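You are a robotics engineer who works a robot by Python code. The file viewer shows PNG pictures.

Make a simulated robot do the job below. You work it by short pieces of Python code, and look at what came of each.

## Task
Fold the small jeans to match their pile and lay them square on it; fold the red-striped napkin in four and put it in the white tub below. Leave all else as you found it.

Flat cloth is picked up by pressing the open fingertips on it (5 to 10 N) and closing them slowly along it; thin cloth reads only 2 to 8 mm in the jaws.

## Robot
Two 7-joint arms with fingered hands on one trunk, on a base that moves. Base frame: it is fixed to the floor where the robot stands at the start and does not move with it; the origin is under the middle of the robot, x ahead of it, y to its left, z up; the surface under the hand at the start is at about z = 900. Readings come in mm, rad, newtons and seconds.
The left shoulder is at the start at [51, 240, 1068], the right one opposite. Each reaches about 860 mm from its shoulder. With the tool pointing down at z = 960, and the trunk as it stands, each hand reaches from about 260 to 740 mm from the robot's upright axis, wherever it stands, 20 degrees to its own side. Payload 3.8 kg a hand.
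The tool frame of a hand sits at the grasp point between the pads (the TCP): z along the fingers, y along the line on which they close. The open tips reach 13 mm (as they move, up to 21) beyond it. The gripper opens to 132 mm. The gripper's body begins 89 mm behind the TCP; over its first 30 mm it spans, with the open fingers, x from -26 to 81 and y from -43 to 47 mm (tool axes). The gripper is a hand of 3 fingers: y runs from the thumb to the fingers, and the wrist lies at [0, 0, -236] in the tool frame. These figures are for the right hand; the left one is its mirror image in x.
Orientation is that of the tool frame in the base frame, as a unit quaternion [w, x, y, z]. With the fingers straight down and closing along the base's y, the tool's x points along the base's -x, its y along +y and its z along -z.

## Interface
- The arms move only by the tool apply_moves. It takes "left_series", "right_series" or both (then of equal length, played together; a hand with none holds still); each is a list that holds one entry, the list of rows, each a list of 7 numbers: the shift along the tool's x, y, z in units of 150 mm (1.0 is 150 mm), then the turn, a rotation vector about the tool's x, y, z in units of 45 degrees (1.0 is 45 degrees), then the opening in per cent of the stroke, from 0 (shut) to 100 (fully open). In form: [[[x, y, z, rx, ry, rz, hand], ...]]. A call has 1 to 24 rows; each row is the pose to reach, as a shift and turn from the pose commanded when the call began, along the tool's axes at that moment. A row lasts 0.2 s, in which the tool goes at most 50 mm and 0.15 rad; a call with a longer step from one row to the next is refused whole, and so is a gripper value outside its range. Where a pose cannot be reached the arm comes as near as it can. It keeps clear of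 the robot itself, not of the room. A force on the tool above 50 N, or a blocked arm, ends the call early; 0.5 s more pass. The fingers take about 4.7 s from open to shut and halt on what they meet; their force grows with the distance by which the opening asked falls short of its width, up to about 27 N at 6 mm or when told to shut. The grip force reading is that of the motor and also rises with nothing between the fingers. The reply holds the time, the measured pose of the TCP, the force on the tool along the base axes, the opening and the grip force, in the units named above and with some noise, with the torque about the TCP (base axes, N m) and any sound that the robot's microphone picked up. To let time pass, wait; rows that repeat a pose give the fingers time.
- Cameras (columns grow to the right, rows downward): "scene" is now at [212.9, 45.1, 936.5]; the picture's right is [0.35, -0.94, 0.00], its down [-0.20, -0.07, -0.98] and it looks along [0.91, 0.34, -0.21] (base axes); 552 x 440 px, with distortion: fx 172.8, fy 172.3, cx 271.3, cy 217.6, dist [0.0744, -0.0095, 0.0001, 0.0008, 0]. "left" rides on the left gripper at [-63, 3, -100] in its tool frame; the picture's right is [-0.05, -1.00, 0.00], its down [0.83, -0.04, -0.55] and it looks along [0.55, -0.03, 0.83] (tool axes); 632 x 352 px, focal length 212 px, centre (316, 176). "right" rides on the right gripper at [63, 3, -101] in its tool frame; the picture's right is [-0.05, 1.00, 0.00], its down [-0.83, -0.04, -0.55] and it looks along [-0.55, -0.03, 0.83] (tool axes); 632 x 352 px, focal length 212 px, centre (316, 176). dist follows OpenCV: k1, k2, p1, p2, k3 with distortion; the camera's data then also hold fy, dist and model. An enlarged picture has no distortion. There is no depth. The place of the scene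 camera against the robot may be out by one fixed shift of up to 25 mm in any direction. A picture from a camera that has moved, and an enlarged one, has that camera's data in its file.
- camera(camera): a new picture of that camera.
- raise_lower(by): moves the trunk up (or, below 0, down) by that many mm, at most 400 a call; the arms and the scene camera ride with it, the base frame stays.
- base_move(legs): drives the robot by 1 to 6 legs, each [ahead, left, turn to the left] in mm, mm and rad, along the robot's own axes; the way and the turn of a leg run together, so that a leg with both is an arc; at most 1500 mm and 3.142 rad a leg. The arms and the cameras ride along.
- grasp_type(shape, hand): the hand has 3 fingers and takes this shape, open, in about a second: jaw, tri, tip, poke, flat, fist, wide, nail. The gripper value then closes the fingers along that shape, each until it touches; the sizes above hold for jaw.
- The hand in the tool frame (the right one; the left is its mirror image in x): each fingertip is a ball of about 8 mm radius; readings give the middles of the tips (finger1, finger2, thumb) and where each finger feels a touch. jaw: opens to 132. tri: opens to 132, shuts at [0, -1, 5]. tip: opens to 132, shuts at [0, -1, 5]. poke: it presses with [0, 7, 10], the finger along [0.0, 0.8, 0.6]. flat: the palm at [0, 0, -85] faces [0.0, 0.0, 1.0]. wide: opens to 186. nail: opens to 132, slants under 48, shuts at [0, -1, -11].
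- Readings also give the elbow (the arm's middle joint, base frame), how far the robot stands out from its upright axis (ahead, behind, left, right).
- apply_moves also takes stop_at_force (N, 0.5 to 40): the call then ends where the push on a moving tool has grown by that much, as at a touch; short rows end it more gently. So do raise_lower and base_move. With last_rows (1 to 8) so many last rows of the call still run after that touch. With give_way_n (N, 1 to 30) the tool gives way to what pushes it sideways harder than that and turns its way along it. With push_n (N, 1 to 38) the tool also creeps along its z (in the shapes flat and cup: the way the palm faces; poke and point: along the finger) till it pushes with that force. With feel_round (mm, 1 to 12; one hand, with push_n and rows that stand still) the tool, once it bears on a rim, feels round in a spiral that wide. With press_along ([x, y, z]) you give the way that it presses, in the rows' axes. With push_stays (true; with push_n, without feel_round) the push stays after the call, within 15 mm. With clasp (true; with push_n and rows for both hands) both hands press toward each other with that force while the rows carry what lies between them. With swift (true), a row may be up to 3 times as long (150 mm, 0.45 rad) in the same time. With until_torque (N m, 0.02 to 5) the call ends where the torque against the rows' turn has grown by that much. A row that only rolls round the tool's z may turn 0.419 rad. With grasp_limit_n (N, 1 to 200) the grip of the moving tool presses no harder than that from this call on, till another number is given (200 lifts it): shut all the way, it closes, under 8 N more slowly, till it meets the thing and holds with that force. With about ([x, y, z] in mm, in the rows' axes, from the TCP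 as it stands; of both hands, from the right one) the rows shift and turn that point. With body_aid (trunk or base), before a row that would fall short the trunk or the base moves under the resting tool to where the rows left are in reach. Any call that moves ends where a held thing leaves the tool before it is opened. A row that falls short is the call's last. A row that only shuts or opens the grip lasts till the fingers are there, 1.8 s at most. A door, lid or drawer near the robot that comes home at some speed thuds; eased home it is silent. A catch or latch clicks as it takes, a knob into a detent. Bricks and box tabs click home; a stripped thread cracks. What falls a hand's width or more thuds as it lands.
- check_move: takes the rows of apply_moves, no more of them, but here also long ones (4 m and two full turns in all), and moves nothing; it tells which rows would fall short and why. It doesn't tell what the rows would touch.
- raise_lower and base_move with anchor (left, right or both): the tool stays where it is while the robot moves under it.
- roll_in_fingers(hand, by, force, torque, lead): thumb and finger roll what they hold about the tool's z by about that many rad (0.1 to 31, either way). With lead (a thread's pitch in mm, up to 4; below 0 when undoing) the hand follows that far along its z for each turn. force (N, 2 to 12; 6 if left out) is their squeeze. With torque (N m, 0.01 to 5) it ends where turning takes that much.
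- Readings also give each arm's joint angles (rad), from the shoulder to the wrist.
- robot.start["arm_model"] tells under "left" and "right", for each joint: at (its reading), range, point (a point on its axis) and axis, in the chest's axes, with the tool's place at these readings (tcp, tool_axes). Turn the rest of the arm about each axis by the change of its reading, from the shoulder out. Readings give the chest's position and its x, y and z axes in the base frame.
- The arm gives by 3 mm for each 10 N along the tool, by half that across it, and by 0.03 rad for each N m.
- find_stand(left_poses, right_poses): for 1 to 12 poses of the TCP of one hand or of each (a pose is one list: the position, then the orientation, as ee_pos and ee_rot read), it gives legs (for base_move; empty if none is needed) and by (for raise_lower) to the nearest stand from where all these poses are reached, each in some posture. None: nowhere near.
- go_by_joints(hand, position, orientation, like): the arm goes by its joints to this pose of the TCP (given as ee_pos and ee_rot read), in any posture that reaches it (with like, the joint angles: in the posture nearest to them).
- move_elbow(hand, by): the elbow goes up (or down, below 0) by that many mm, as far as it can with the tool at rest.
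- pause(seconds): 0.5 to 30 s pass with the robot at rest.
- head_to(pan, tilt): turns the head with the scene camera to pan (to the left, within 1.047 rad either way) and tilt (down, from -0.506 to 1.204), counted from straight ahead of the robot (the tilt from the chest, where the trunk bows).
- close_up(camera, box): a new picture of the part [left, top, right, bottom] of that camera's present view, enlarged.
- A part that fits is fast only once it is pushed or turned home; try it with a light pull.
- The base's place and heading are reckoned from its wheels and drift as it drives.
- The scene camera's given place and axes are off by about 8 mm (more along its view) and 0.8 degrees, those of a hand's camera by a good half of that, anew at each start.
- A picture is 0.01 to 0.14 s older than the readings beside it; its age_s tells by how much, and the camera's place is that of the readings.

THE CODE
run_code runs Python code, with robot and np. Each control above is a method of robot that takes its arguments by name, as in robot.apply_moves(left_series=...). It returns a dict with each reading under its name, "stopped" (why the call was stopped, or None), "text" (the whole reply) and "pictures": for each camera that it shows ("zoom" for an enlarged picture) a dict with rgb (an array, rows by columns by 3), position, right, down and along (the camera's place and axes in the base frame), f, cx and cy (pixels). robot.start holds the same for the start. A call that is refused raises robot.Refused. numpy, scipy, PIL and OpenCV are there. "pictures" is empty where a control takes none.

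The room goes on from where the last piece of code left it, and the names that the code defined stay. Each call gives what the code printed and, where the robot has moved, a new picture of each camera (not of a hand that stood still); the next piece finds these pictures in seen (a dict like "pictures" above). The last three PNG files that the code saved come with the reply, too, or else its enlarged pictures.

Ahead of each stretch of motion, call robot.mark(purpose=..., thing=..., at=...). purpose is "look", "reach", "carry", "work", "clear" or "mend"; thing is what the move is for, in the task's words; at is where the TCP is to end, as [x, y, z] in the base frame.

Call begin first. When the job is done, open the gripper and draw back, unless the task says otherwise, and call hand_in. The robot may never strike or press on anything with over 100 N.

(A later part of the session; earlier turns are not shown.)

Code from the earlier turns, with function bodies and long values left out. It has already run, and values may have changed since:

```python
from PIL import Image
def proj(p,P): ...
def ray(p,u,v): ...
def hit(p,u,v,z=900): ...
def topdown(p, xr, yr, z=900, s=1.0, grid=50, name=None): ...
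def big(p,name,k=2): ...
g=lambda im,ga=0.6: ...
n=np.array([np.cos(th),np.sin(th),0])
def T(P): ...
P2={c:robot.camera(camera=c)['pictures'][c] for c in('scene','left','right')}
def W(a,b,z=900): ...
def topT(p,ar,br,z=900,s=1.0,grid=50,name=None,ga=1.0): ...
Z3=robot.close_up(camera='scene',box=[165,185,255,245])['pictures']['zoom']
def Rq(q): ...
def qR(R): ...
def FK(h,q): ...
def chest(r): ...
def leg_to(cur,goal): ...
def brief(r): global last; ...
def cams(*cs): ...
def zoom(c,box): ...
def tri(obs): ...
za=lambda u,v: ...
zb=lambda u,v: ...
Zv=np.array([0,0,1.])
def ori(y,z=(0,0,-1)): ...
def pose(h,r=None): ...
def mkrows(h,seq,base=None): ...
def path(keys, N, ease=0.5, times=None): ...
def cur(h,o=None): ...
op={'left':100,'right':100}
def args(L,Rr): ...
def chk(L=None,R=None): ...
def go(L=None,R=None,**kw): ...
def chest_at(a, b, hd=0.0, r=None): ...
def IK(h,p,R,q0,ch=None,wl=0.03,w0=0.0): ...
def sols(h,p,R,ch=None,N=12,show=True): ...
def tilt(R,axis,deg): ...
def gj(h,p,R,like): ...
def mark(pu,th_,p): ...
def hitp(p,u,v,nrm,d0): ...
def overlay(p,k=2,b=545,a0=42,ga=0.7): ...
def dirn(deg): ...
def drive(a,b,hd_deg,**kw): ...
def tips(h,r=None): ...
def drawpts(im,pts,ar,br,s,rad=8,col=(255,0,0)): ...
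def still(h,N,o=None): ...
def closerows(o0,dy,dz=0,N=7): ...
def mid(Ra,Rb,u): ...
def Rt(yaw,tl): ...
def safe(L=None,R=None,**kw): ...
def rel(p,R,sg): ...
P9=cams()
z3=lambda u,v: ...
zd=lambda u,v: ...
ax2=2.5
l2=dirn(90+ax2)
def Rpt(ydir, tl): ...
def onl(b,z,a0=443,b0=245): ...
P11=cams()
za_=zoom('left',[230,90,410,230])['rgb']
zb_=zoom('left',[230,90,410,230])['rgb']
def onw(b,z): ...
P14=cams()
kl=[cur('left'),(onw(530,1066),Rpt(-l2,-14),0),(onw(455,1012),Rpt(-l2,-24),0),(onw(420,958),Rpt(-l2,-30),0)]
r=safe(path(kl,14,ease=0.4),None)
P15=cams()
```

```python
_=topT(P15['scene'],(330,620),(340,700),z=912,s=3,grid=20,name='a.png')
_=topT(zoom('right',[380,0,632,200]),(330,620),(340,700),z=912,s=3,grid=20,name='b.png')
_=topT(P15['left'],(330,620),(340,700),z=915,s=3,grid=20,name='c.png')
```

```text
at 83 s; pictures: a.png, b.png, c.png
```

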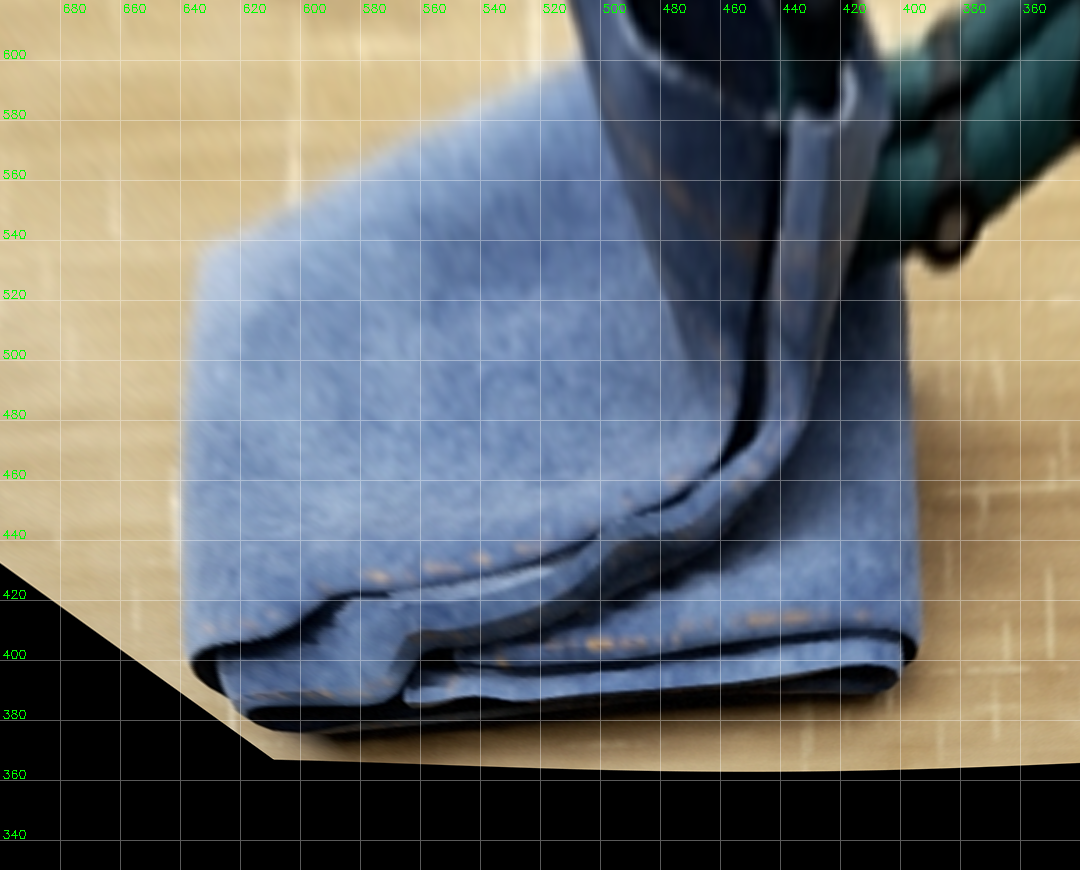

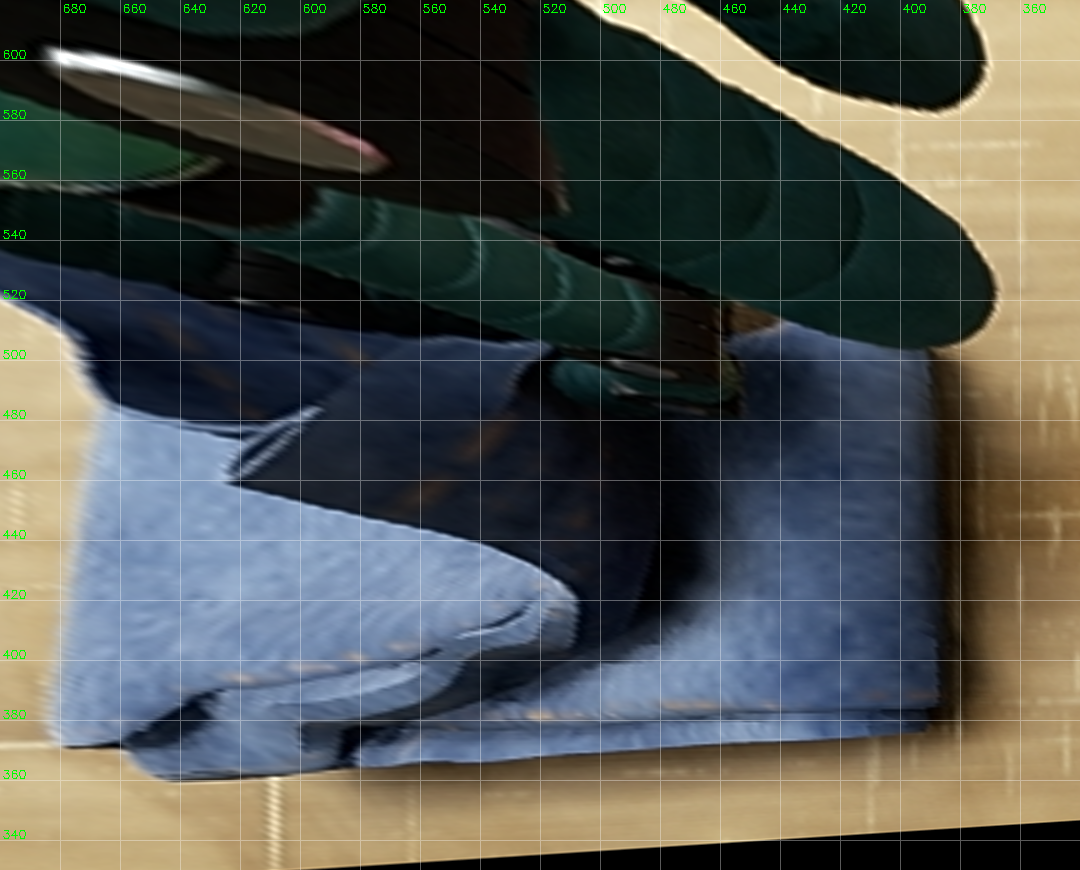

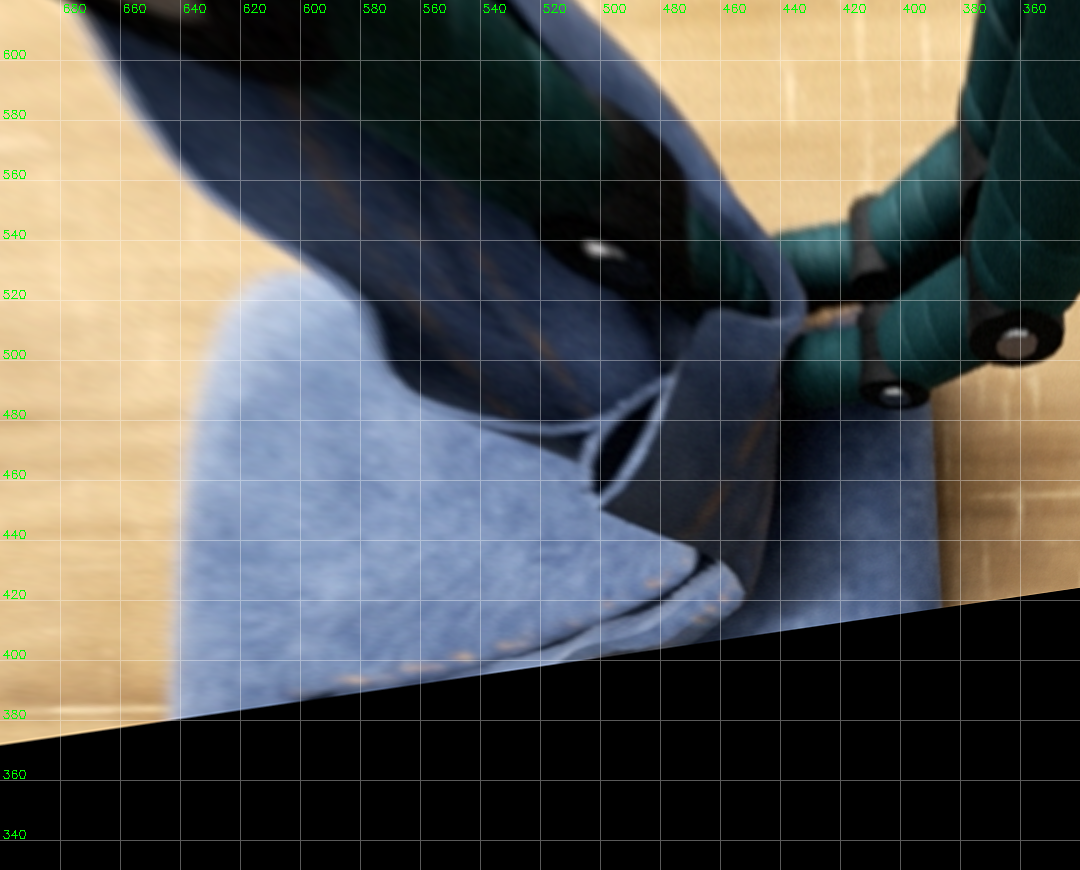

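```python
p,R=pose('left')
k=[(p,R,0),(p-3*l2,R,7),(p-8*l2+3*Zv,R,17),(p-42*l2+8*Zv,Rpt(-l2,-26),20),(p-58*l2+42*Zv,Rpt(-l2,-18),25),(p+30*l2+125*Zv,Rpt(-l2,0),36),(W(450,660,1085),Rpt(-l2,22),55)]
L=path(k,23,ease=0,times=[0,2,5,9,11.5,16,23])
mark("clear","small jeans",L[-1][0])
r=safe(L,None)
P16=cams()
_=topT(P16['left'],(330,620),(340,700),z=922,s=3,grid=20,name='a.png')
big(zoom('right',[380,0,632,200]),'b.png'); big(P16['scene'],'c.png')
```

```text
t=87.9 stopped=None base=[-111.0, 430.0, 0.383] T[ 56. 441.] trunk=[-481.0, 1.0] out=[440.0, 280.0, 580.0, 610.0]
 left: T[ 448.9  659.  1085.1] F[0.2, 0.3, 0.3] w=72.2 gf=0.1 q=[1.752, 1.532, -1.391, 2.005, -1.002, 1.265, 2.417]
 right: T[ 449.1  130.  1040.2] F[0.1, 0.4, 0.2] w=72.5 gf=0.0 q=[1.47, 1.714, -1.4, 1.819, -0.742, 1.229, 1.789]
 left joints allow a turn about the tool's z of: [5.585, -0.698]
at 88 s; pictures: scene, left, a.png, b.png, c.png
```

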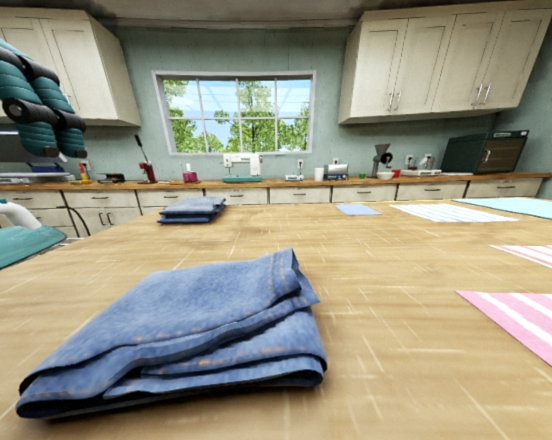

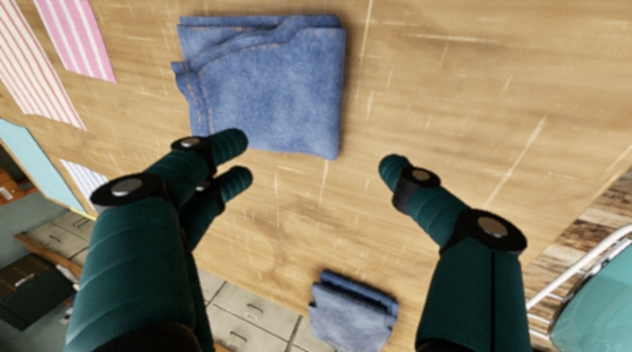

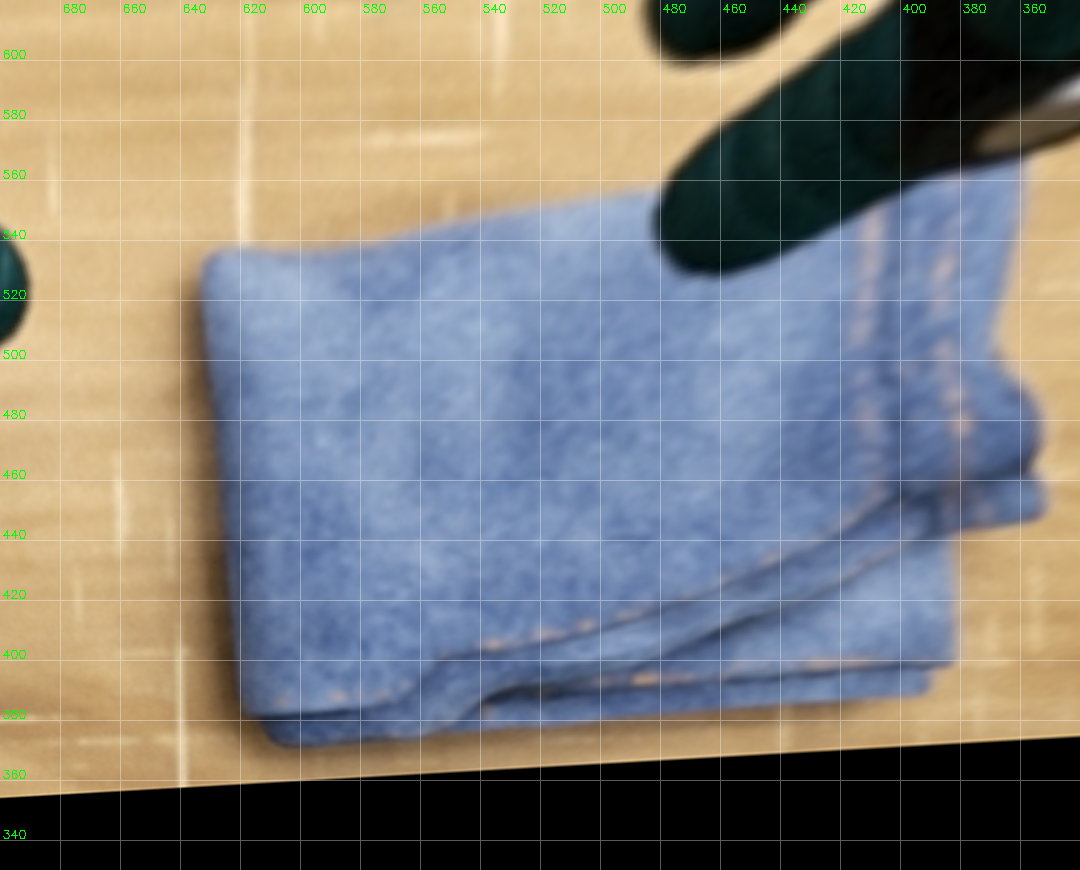

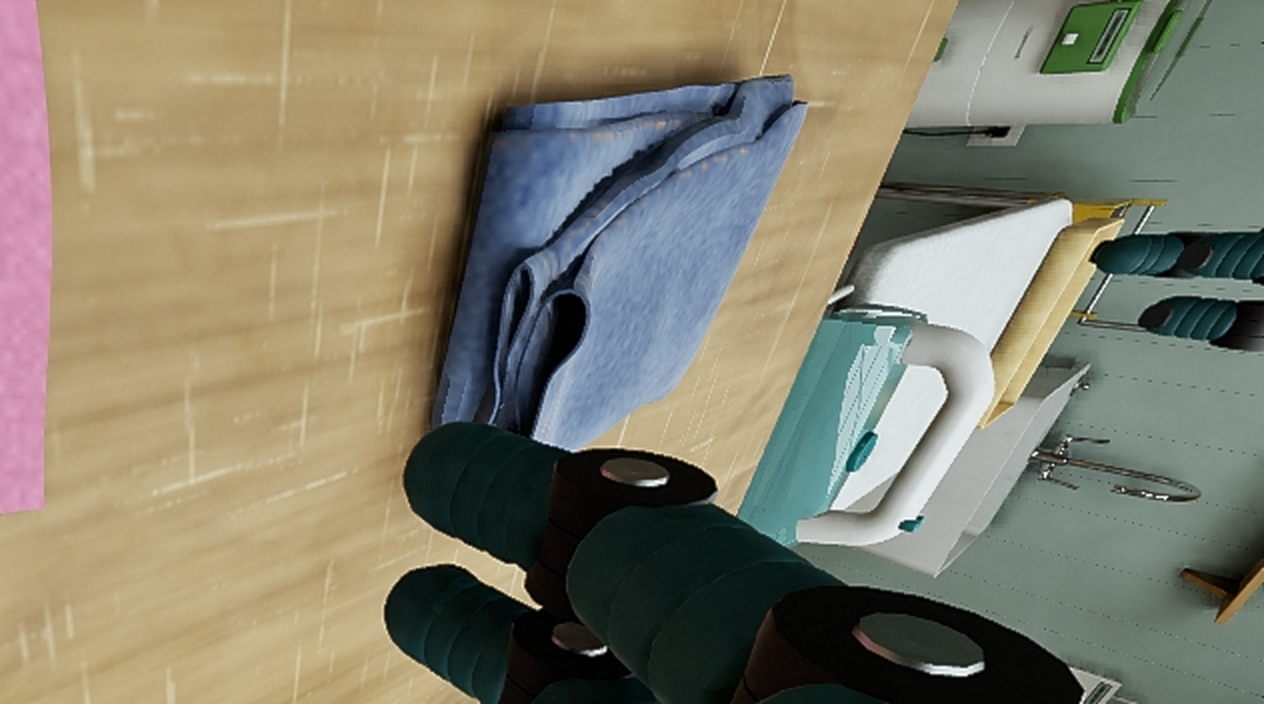

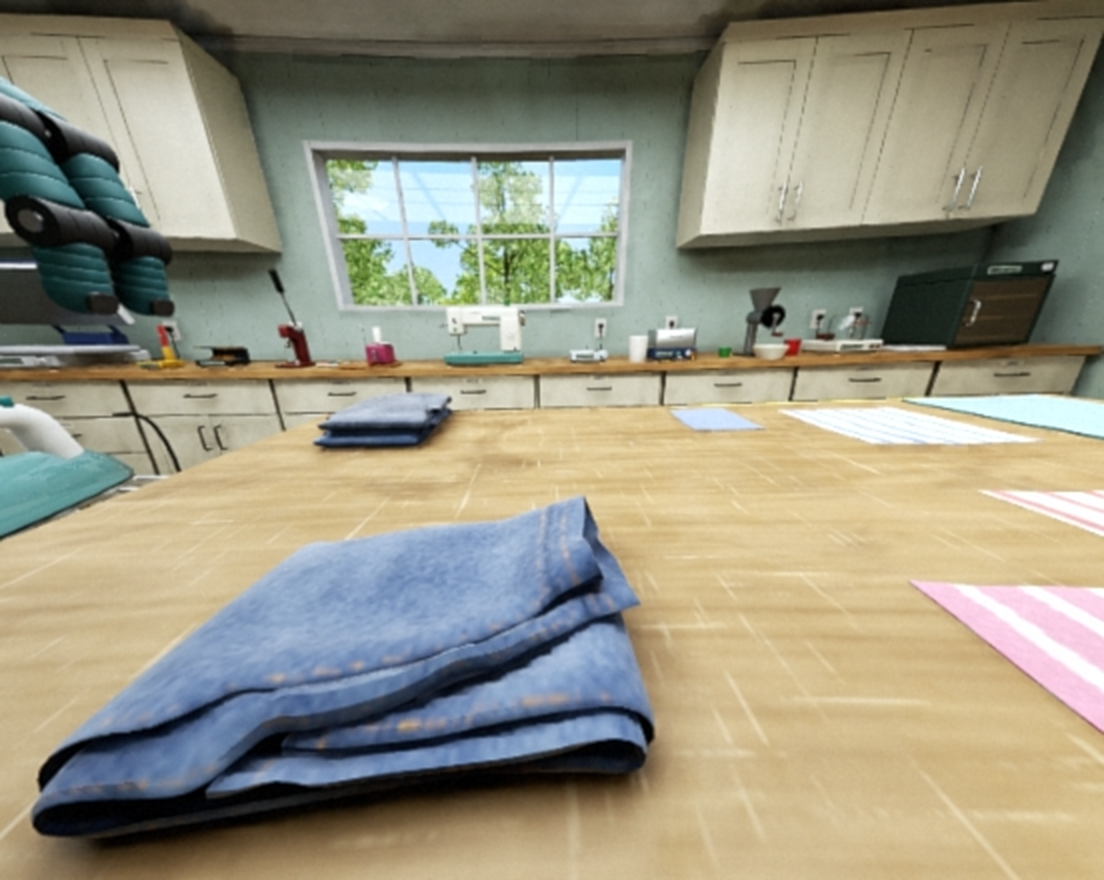

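```python
a=topT(P2['right'],(-600,2600),(-2400,1000),z=0,s=0.33,grid=200,name='a.png',ga=0.8)
a=topT(P9['left'],(-600,2600),(0,3400),z=0,s=0.33,grid=200,name='b.png',ga=0.8)
a=topT(P11['right'],(-600,2600),(-2400,1000),z=0,s=0.33,grid=200,name='c.png',ga=0.8)
for nm,o in {'pegs handle':[(Z3,792/2,345/2)],}.items(): pass
print('ribbon label',T(tri([z3(797,293),zb(35,212)])[0]))
```

```text
ribbon label [2157. 1499.  801.]
at 88 s; pictures: a.png, b.png, c.png
```

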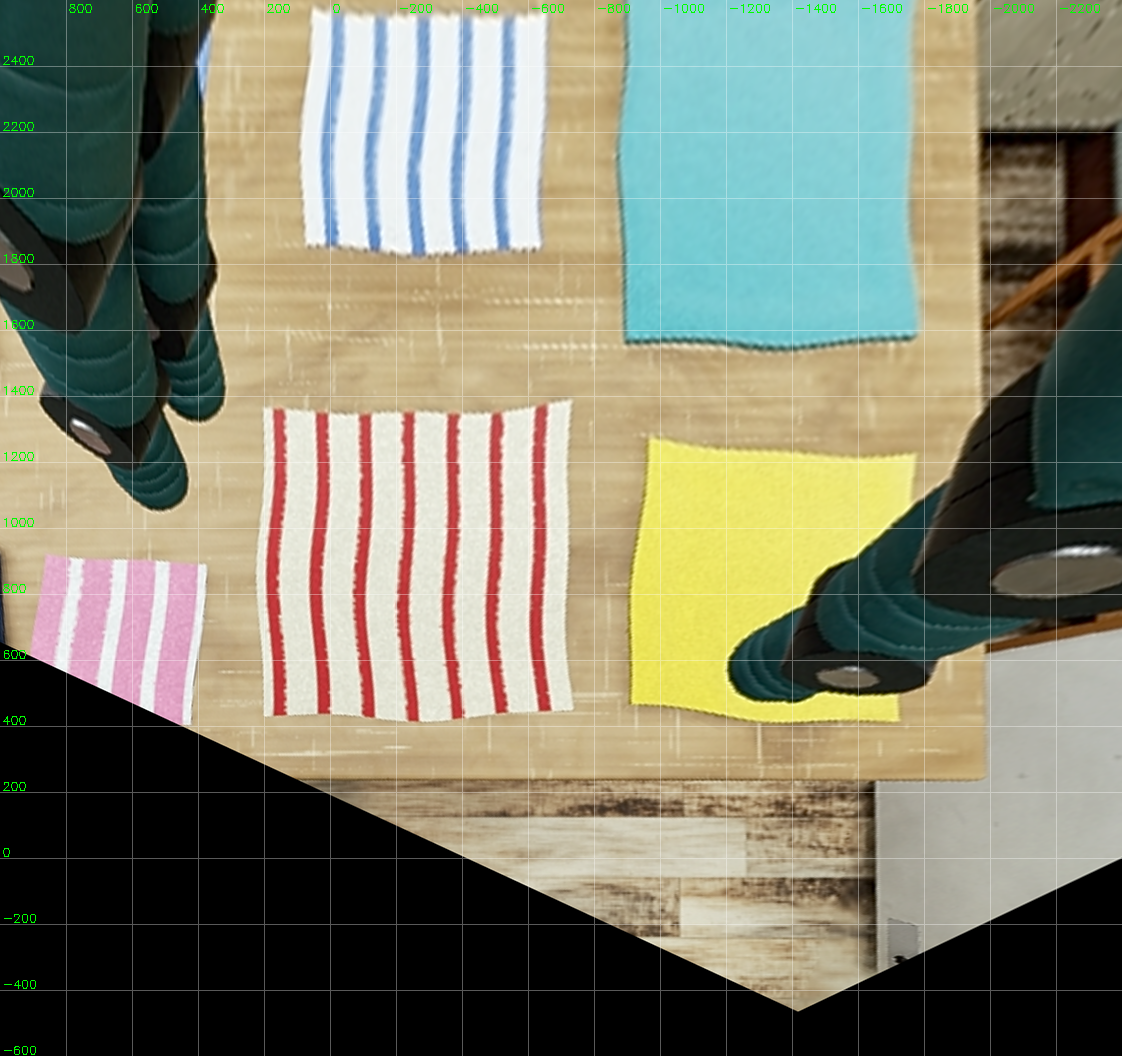

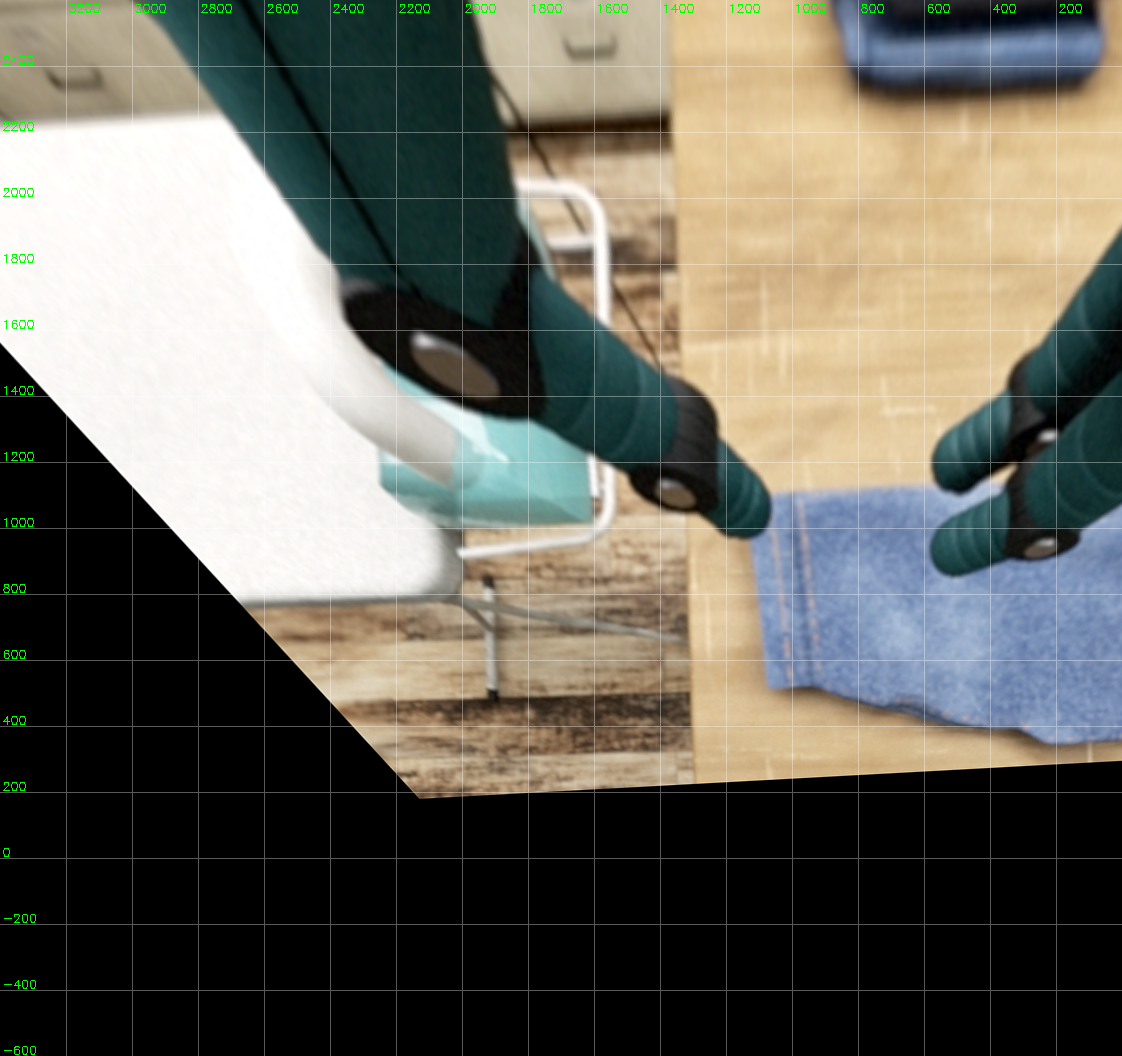

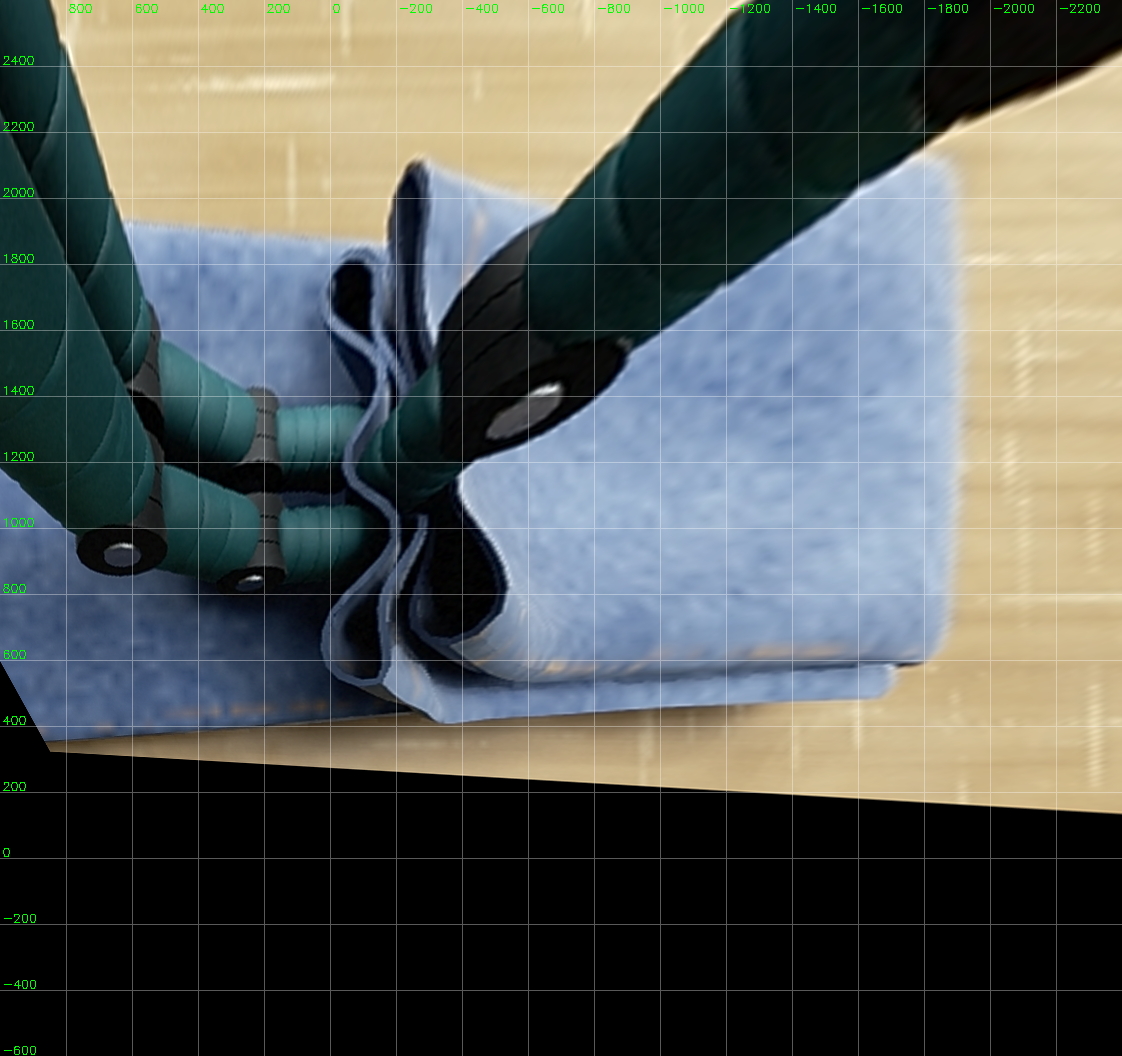

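```python
ax3=4.3; l3=dirn(90+ax3)
def tcp_from_thumb(P,R,w): return P-R@np.array([0,-(w/2+8.3),3.7])
RgR=Rpt(l3,35); RgL=Rpt(-l3,35)
for base in [(1320,410,110),(1330,400,100),(1330,430,120),(1340,380,90)]:
    ch=chest_at(base[0],base[1],np.radians(base[2])); print(base)
    for h,P,Rh in(('left',W(850,720,975),Rpt(n,35)),('left',W(800,720,1010),Rpt(n,35)),('right',W(1030,720,975),Rpt(-n,35)),('right',W(1085,720,1010),Rpt(-n,35))):
        q,ep,er,pts=IK(h,P,Rh,np.array(last[h+'_joint angles']),ch); print('  ',h,np.round(q,2),round(ep,1),round(er,3),T(pts[3]),np.round(ch[1].T@(pts[5]-ch[0])))
mark("reach","small jeans",tcp_from_thumb(W(470,395,909),RgR,22))
L=path([cur('left'),(tcp_from_thumb(W(458,648,938),RgL,50),RgL,38)],10)
R_=path([cur('right'),(tcp_from_thumb(W(465,300,975),RgR,55),RgR,42),(tcp_from_thumb(W(470,364,938),RgR,53),RgR,40)],10)
r=safe(L,R_)
P17=cams()
ar,br=(360,580),(540,720)
a=drawpts(topT(P17['left'],ar,br,z=913,s=3,grid=20),tips('left'),ar,br,3)
br=(300,480)
b=drawpts(topT(P17['right'],ar,br,z=913,s=3,grid=20),tips('right'),ar,br,3)
Image.fromarray(np.hstack([a,b])).save('a.png'); big(P17['scene'],'b.png')
print([T(x) for x in tips('left')],[T(x) for x in tips('right')])
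```

```text
(1320, 410, 110)
   left [ 1.44  1.38 -1.48  1.33 -0.75  1.44  1.34] 0.0 0.0 [ 777.  435. 1232.] [513. 464.  49.]
   left [ 1.54  1.35 -1.59  1.09 -0.69  1.61  1.21] 0.0 0.0 [ 784.  449. 1247.] [526. 511.  86.]
   right [ 1.83  0.51 -1.56  1.85  1.3  -0.75  0.67] 0.2 0.0 [1435.  820. 1253.] [360.  39.  30.]
   right [ 1.77  0.69 -1.43  2.05  1.31 -0.87  0.65] 0.1 0.0 [1493.  833. 1253.] [337. -12.  62.]
(1330, 400, 100)
   left [ 1.22  1.63 -1.34  1.43 -0.73  1.42  1.32] 0.0 0.0 [ 776.  436. 1241.] [437. 551.  39.]
   left [ 1.37  1.61 -1.47  1.21 -0.69  1.58  1.21] 0.0 0.0 [ 780.  448. 1251.] [441. 600.  75.]
   right [ 2.46  0.1  -2.21  1.62  0.44  0.15  2.02] 0.0 0.0 [1367.  662. 1382.] [359. 107.  30.]
   right [ 2.53  0.29 -2.21  1.83  0.46  0.13  1.94] 0.0 0.0 [1417.  665. 1422.] [345.  53.  63.]
(1330, 430, 120)
   left [ 1.56  1.13 -1.58  1.13 -0.73  1.51  1.26] 0.0 0.0 [ 809.  443. 1228.] [573. 389.  56.]
   left [ 1.63  1.06 -1.67  0.83 -0.67  1.7   1.11] 0.0 0.0 [ 820.  467. 1239.] [593. 432.  94.]
   right [ 1.77  0.63 -1.53  1.99  1.15 -0.86  0.89] 0.1 0.0 [1411.  872. 1246.] [349.  -2.  29.]
   right [ 1.72  0.8  -1.41  2.19  1.19 -0.97  0.88] 0.1 0.0 [1465.  886. 1250.] [317. -50.  60.]
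(1340, 380, 90)
   left [ 0.78  1.83 -1.04  1.46 -0.63  1.38  1.24] 0.0 0.0 [ 788.  445. 1259.] [356. 626.  29.]
   left [ 1.01  1.82 -1.22  1.23 -0.63  1.57  1.16] 0.0 0.0 [ 790.  455. 1262.] [351. 676.  64.]
   right [ 2.4  -0.03 -2.1   1.36  0.05  0.31  2.3 ] 0.0 0.0 [1389.  632. 1346.] [356. 175.  29.]
   right [ 2.47  0.16 -2.11  1.59  0.12  0.28  2.19] 0.0 0.0 [1435.  633. 1393.] [351. 120.  64.]
t=90.4 stopped=None base=[-111.0, 430.1, 0.383] T[ 56. 441.] trunk=[-481.0, 1.0] out=[470.0, 280.0, 590.0, 510.0]
 left: T[460.3 623.6 960.8] F[0.2, 1.0, 0.5] w=50.3 gf=0.1 q=[1.466, 1.457, -1.496, 2.021, -1.031, 0.813, 2.251]
 right: T[468.8 390.9 961.9] F[0.3, 0.0, 0.3] w=52.6 gf=0.1 q=[1.59, 1.101, -1.52, 1.934, -1.138, 0.789, 2.45]
 left joints allow a turn about the tool's z of: [5.411, -1.396] | right joints allow a turn about the tool's z of: [1.745, -5.585]
[array([451., 592., 975.]), array([475., 594., 976.]), array([458., 649., 938.])] [array([454., 422., 977.]), array([479., 423., 976.]), array([470., 364., 938.])]
at 90 s; pictures: scene, right, left, a.png, b.png
```

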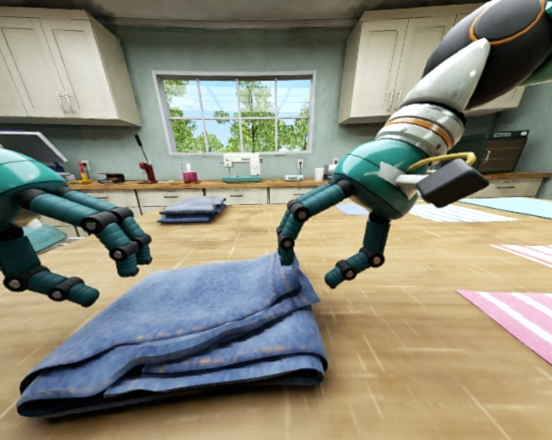

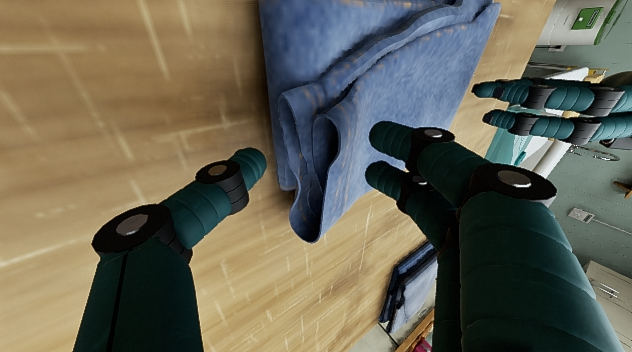

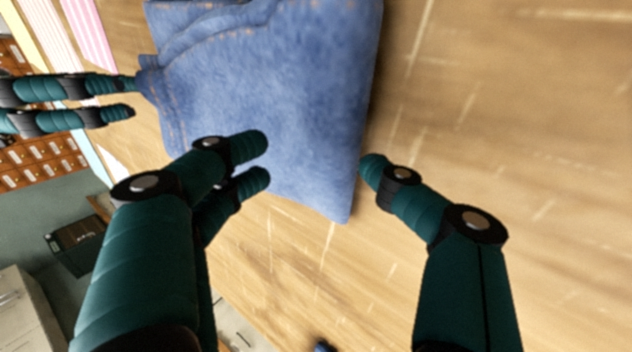

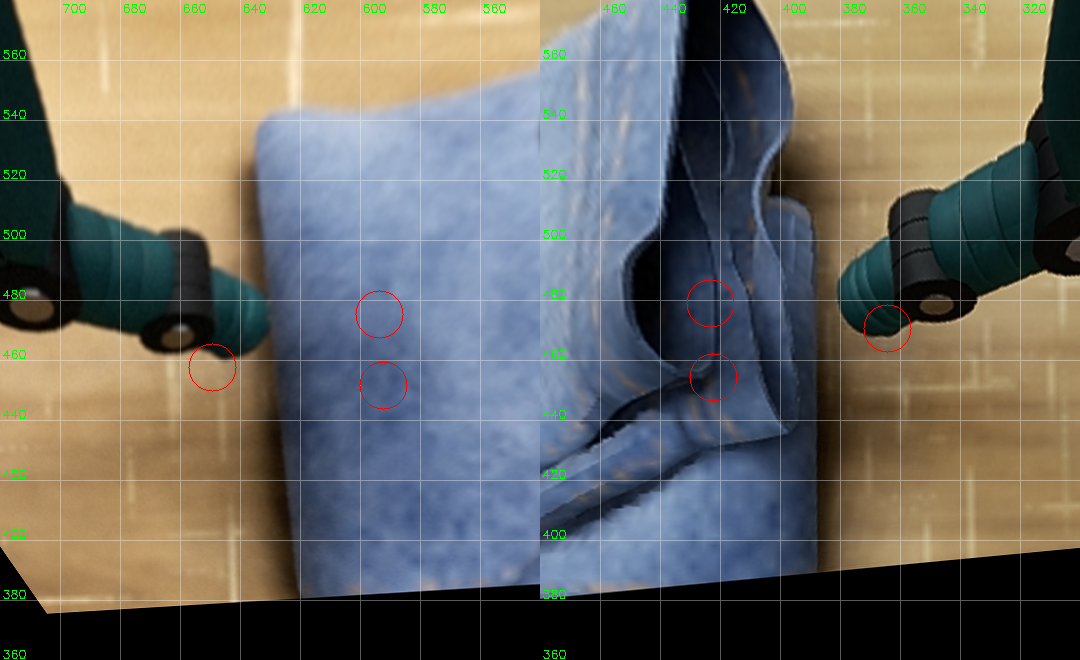

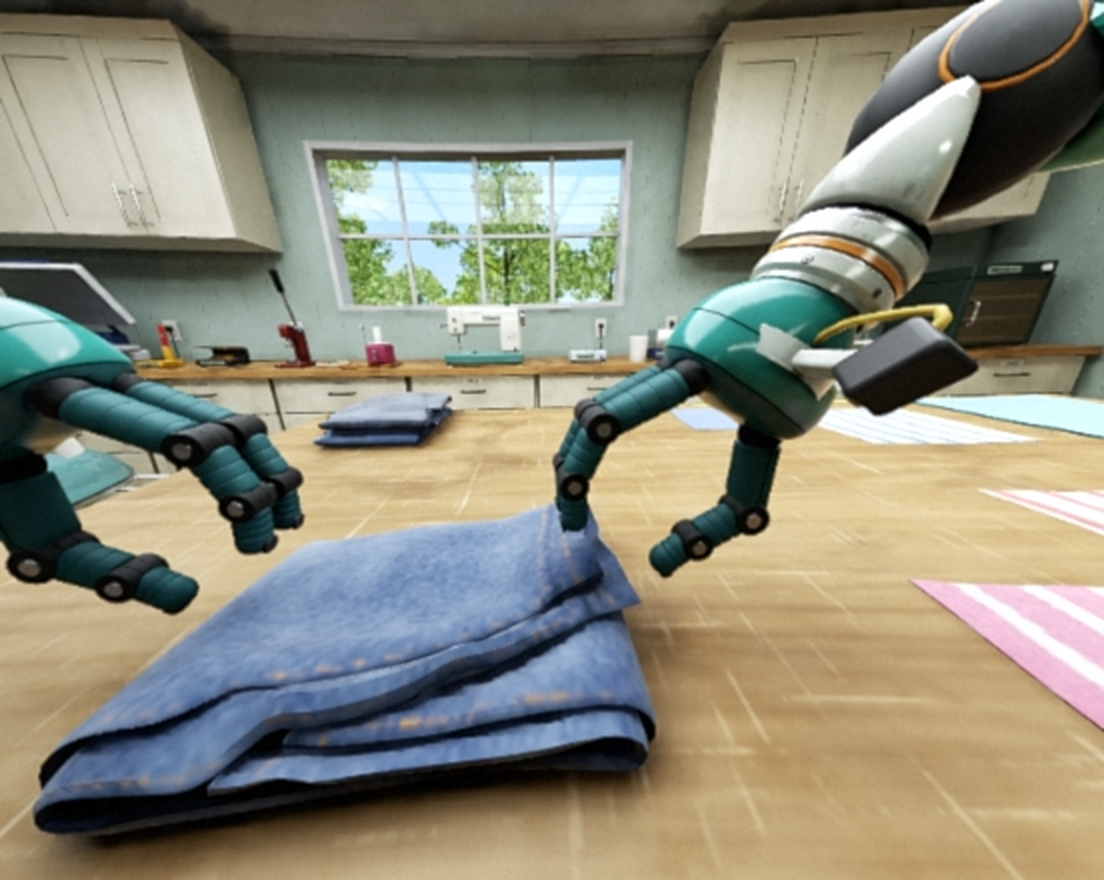

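```python
L=path([cur('left'),(tcp_from_thumb(W(459,640,917),RgL,50),RgL,38)],4)
R_=path([cur('right'),(tcp_from_thumb(W(476,376,916),RgR,53),RgR,40)],4)
r=safe(L,R_)
down=[0,-float(np.sin(np.radians(35))),float(np.cos(np.radians(35)))]
print(np.round(RgL@down,2),np.round(RgR@down,2))
r=robot.apply_moves(left_series=[still('left',7)],right_series=[still('right',7)],push_n=4,press_along=down); brief(r)
print([l for l in r['text'].split('\n') if 'touch' in l],[T(x) for x in tips('left')],[T(x) for x in tips('right')])
big(cams('scene')['scene'],'b.png')
```

```text
t=91.7 stopped=None base=[-111.0, 430.1, 0.383] T[ 56. 441.] trunk=[-481.0, 1.0] out=[480.0, 280.0, 580.0, 500.0]
 left: T[460.4 614.8 939. ] F[0.2, 0.8, 0.4] w=50.3 gf=0.0 q=[1.431, 1.421, -1.515, 2.019, -1.075, 0.752, 2.26]
 right: T[473.5 403.1 938.6] F[0.1, 0.3, 0.3] w=52.6 gf=0.1 q=[1.557, 1.045, -1.538, 1.894, -1.168, 0.749, 2.445]
 left joints allow a turn about the tool's z of: [5.411, -1.571] | right joints allow a turn about the tool's z of: [1.92, -5.585]
[-0. -0. -1.] [ 0.  0. -1.]
t=93.6 stopped=None base=[-111.0, 430.1, 0.383] T[ 56. 441.] trunk=[-481.0, 1.0] out=[480.0, 280.0, 580.0, 500.0]
 left: T[461.4 614.6 934.2] F[0.2, 1.5, 4.5] w=49.5 gf=0.0 q=[1.424, 1.412, -1.518, 2.012, -1.084, 0.745, 2.257]
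 right: T[473.5 402.1 932.1] F[0.2, -1.0, 4.7] w=51.5 gf=0.1 q=[1.548, 1.038, -1.545, 1.888, -1.178, 0.742, 2.443]
 left joints allow a turn about the tool's z of: [5.411, -1.571] | right joints allow a turn about the tool's z of: [1.92, -5.411]
['left_touch: [-, -, [0.1, -37.7, 14.5]]', 'right_touch: [-, -, [-3.3, -37.6, 13.5]]'] [array([452., 583., 949.]), array([476., 585., 949.]), array([459., 639., 913.])] [array([459., 433., 948.]), array([483., 434., 947.]), array([476., 377., 910.])]
at 94 s; pictures: scene, right, left, b.png
```

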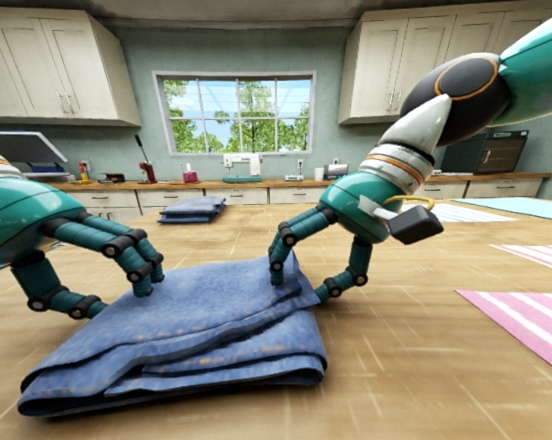

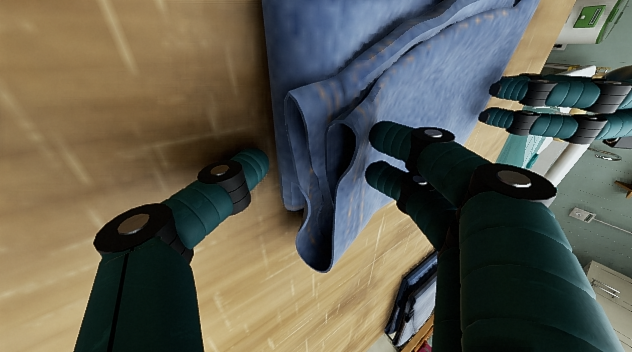

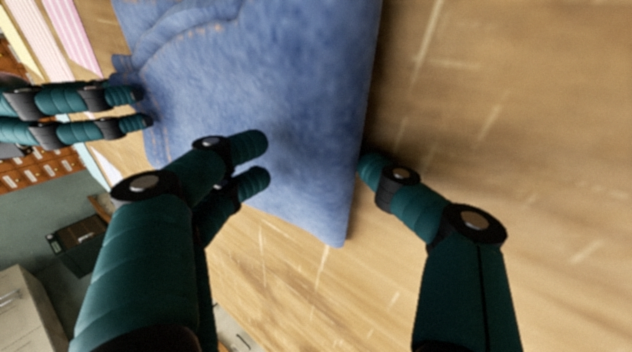

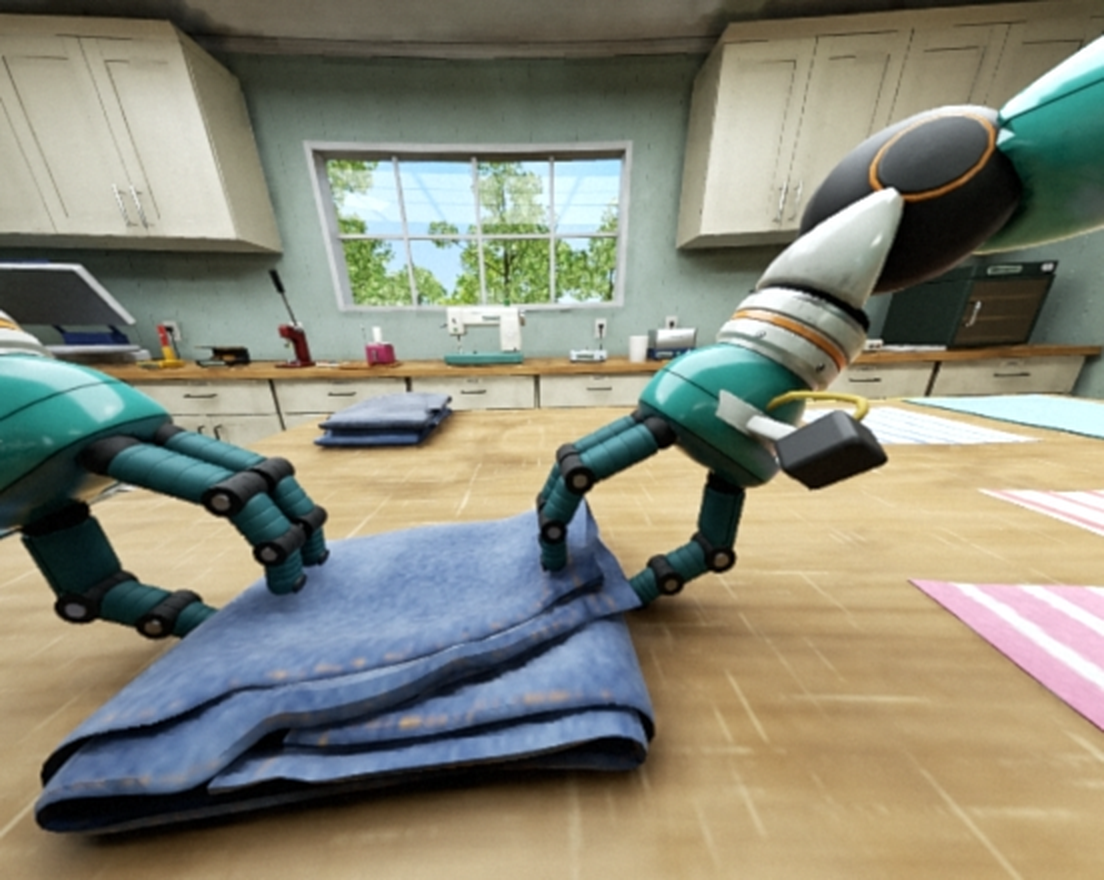

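```python
def scoop(o0,o1,S,al,N=10,up=0.6):
    c,s_=np.cos(np.radians(al)),np.sin(np.radians(al)); rows=[]
    for k in range(1,N+1):
        u=k/N; o=o0+(o1-o0)*u; s=(S-10)*u+10*min(1,k/3)
        y=s*c+(o-o0)*1.32/2+up*s_; z=s*s_-up*c
        rows.append([0,y/150,z/150,0,0,0,o])
    return rows
mark("work","small jeans",tcp_from_thumb(W(474,412,909),RgR,20))
r=robot.apply_moves(left_series=[scoop(38,13,34,35)],right_series=[scoop(40,15,36,35)]); op.update(left=13,right=15); brief(r)
print([l for l in r['text'].split('\n') if 'touch' in l],[T(x) for x in tips('left')],[T(x) for x in tips('right')])
big(cams('scene')['scene'],'b.png')
Image.fromarray(np.hstack([zoom('left',[210,70,430,250])['rgb'],zoom('right',[210,70,430,250])['rgb']])).save('a.png')
```

```text
t=96.1 stopped=None base=[-111.0, 430.1, 0.383] T[ 56. 441.] trunk=[-481.0, 1.0] out=[480.0, 280.0, 570.0, 480.0]
 left: T[462.  594.9 924.4] F[-0.5, 1.8, 2.3] w=15.2 gf=2.8 q=[1.429, 1.356, -1.538, 2.014, -1.136, 0.709, 2.325]
 right: T[471.7 424.9 923.1] F[0.0, -0.6, 4.9] w=21.1 gf=14.6 q=[1.555, 0.976, -1.564, 1.873, -1.218, 0.707, 2.498]
 left joints allow a turn about the tool's z of: [5.411, -1.571] | right joints allow a turn about the tool's z of: [2.094, -5.585]
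[] [array([451., 580., 928.]), array([475., 583., 929.]), array([461., 604., 916.])] [array([458., 439., 929.]), array([483., 441., 930.]), array([472., 416., 916.])]
at 97 s; pictures: scene, right, left, b.png, a.png
```

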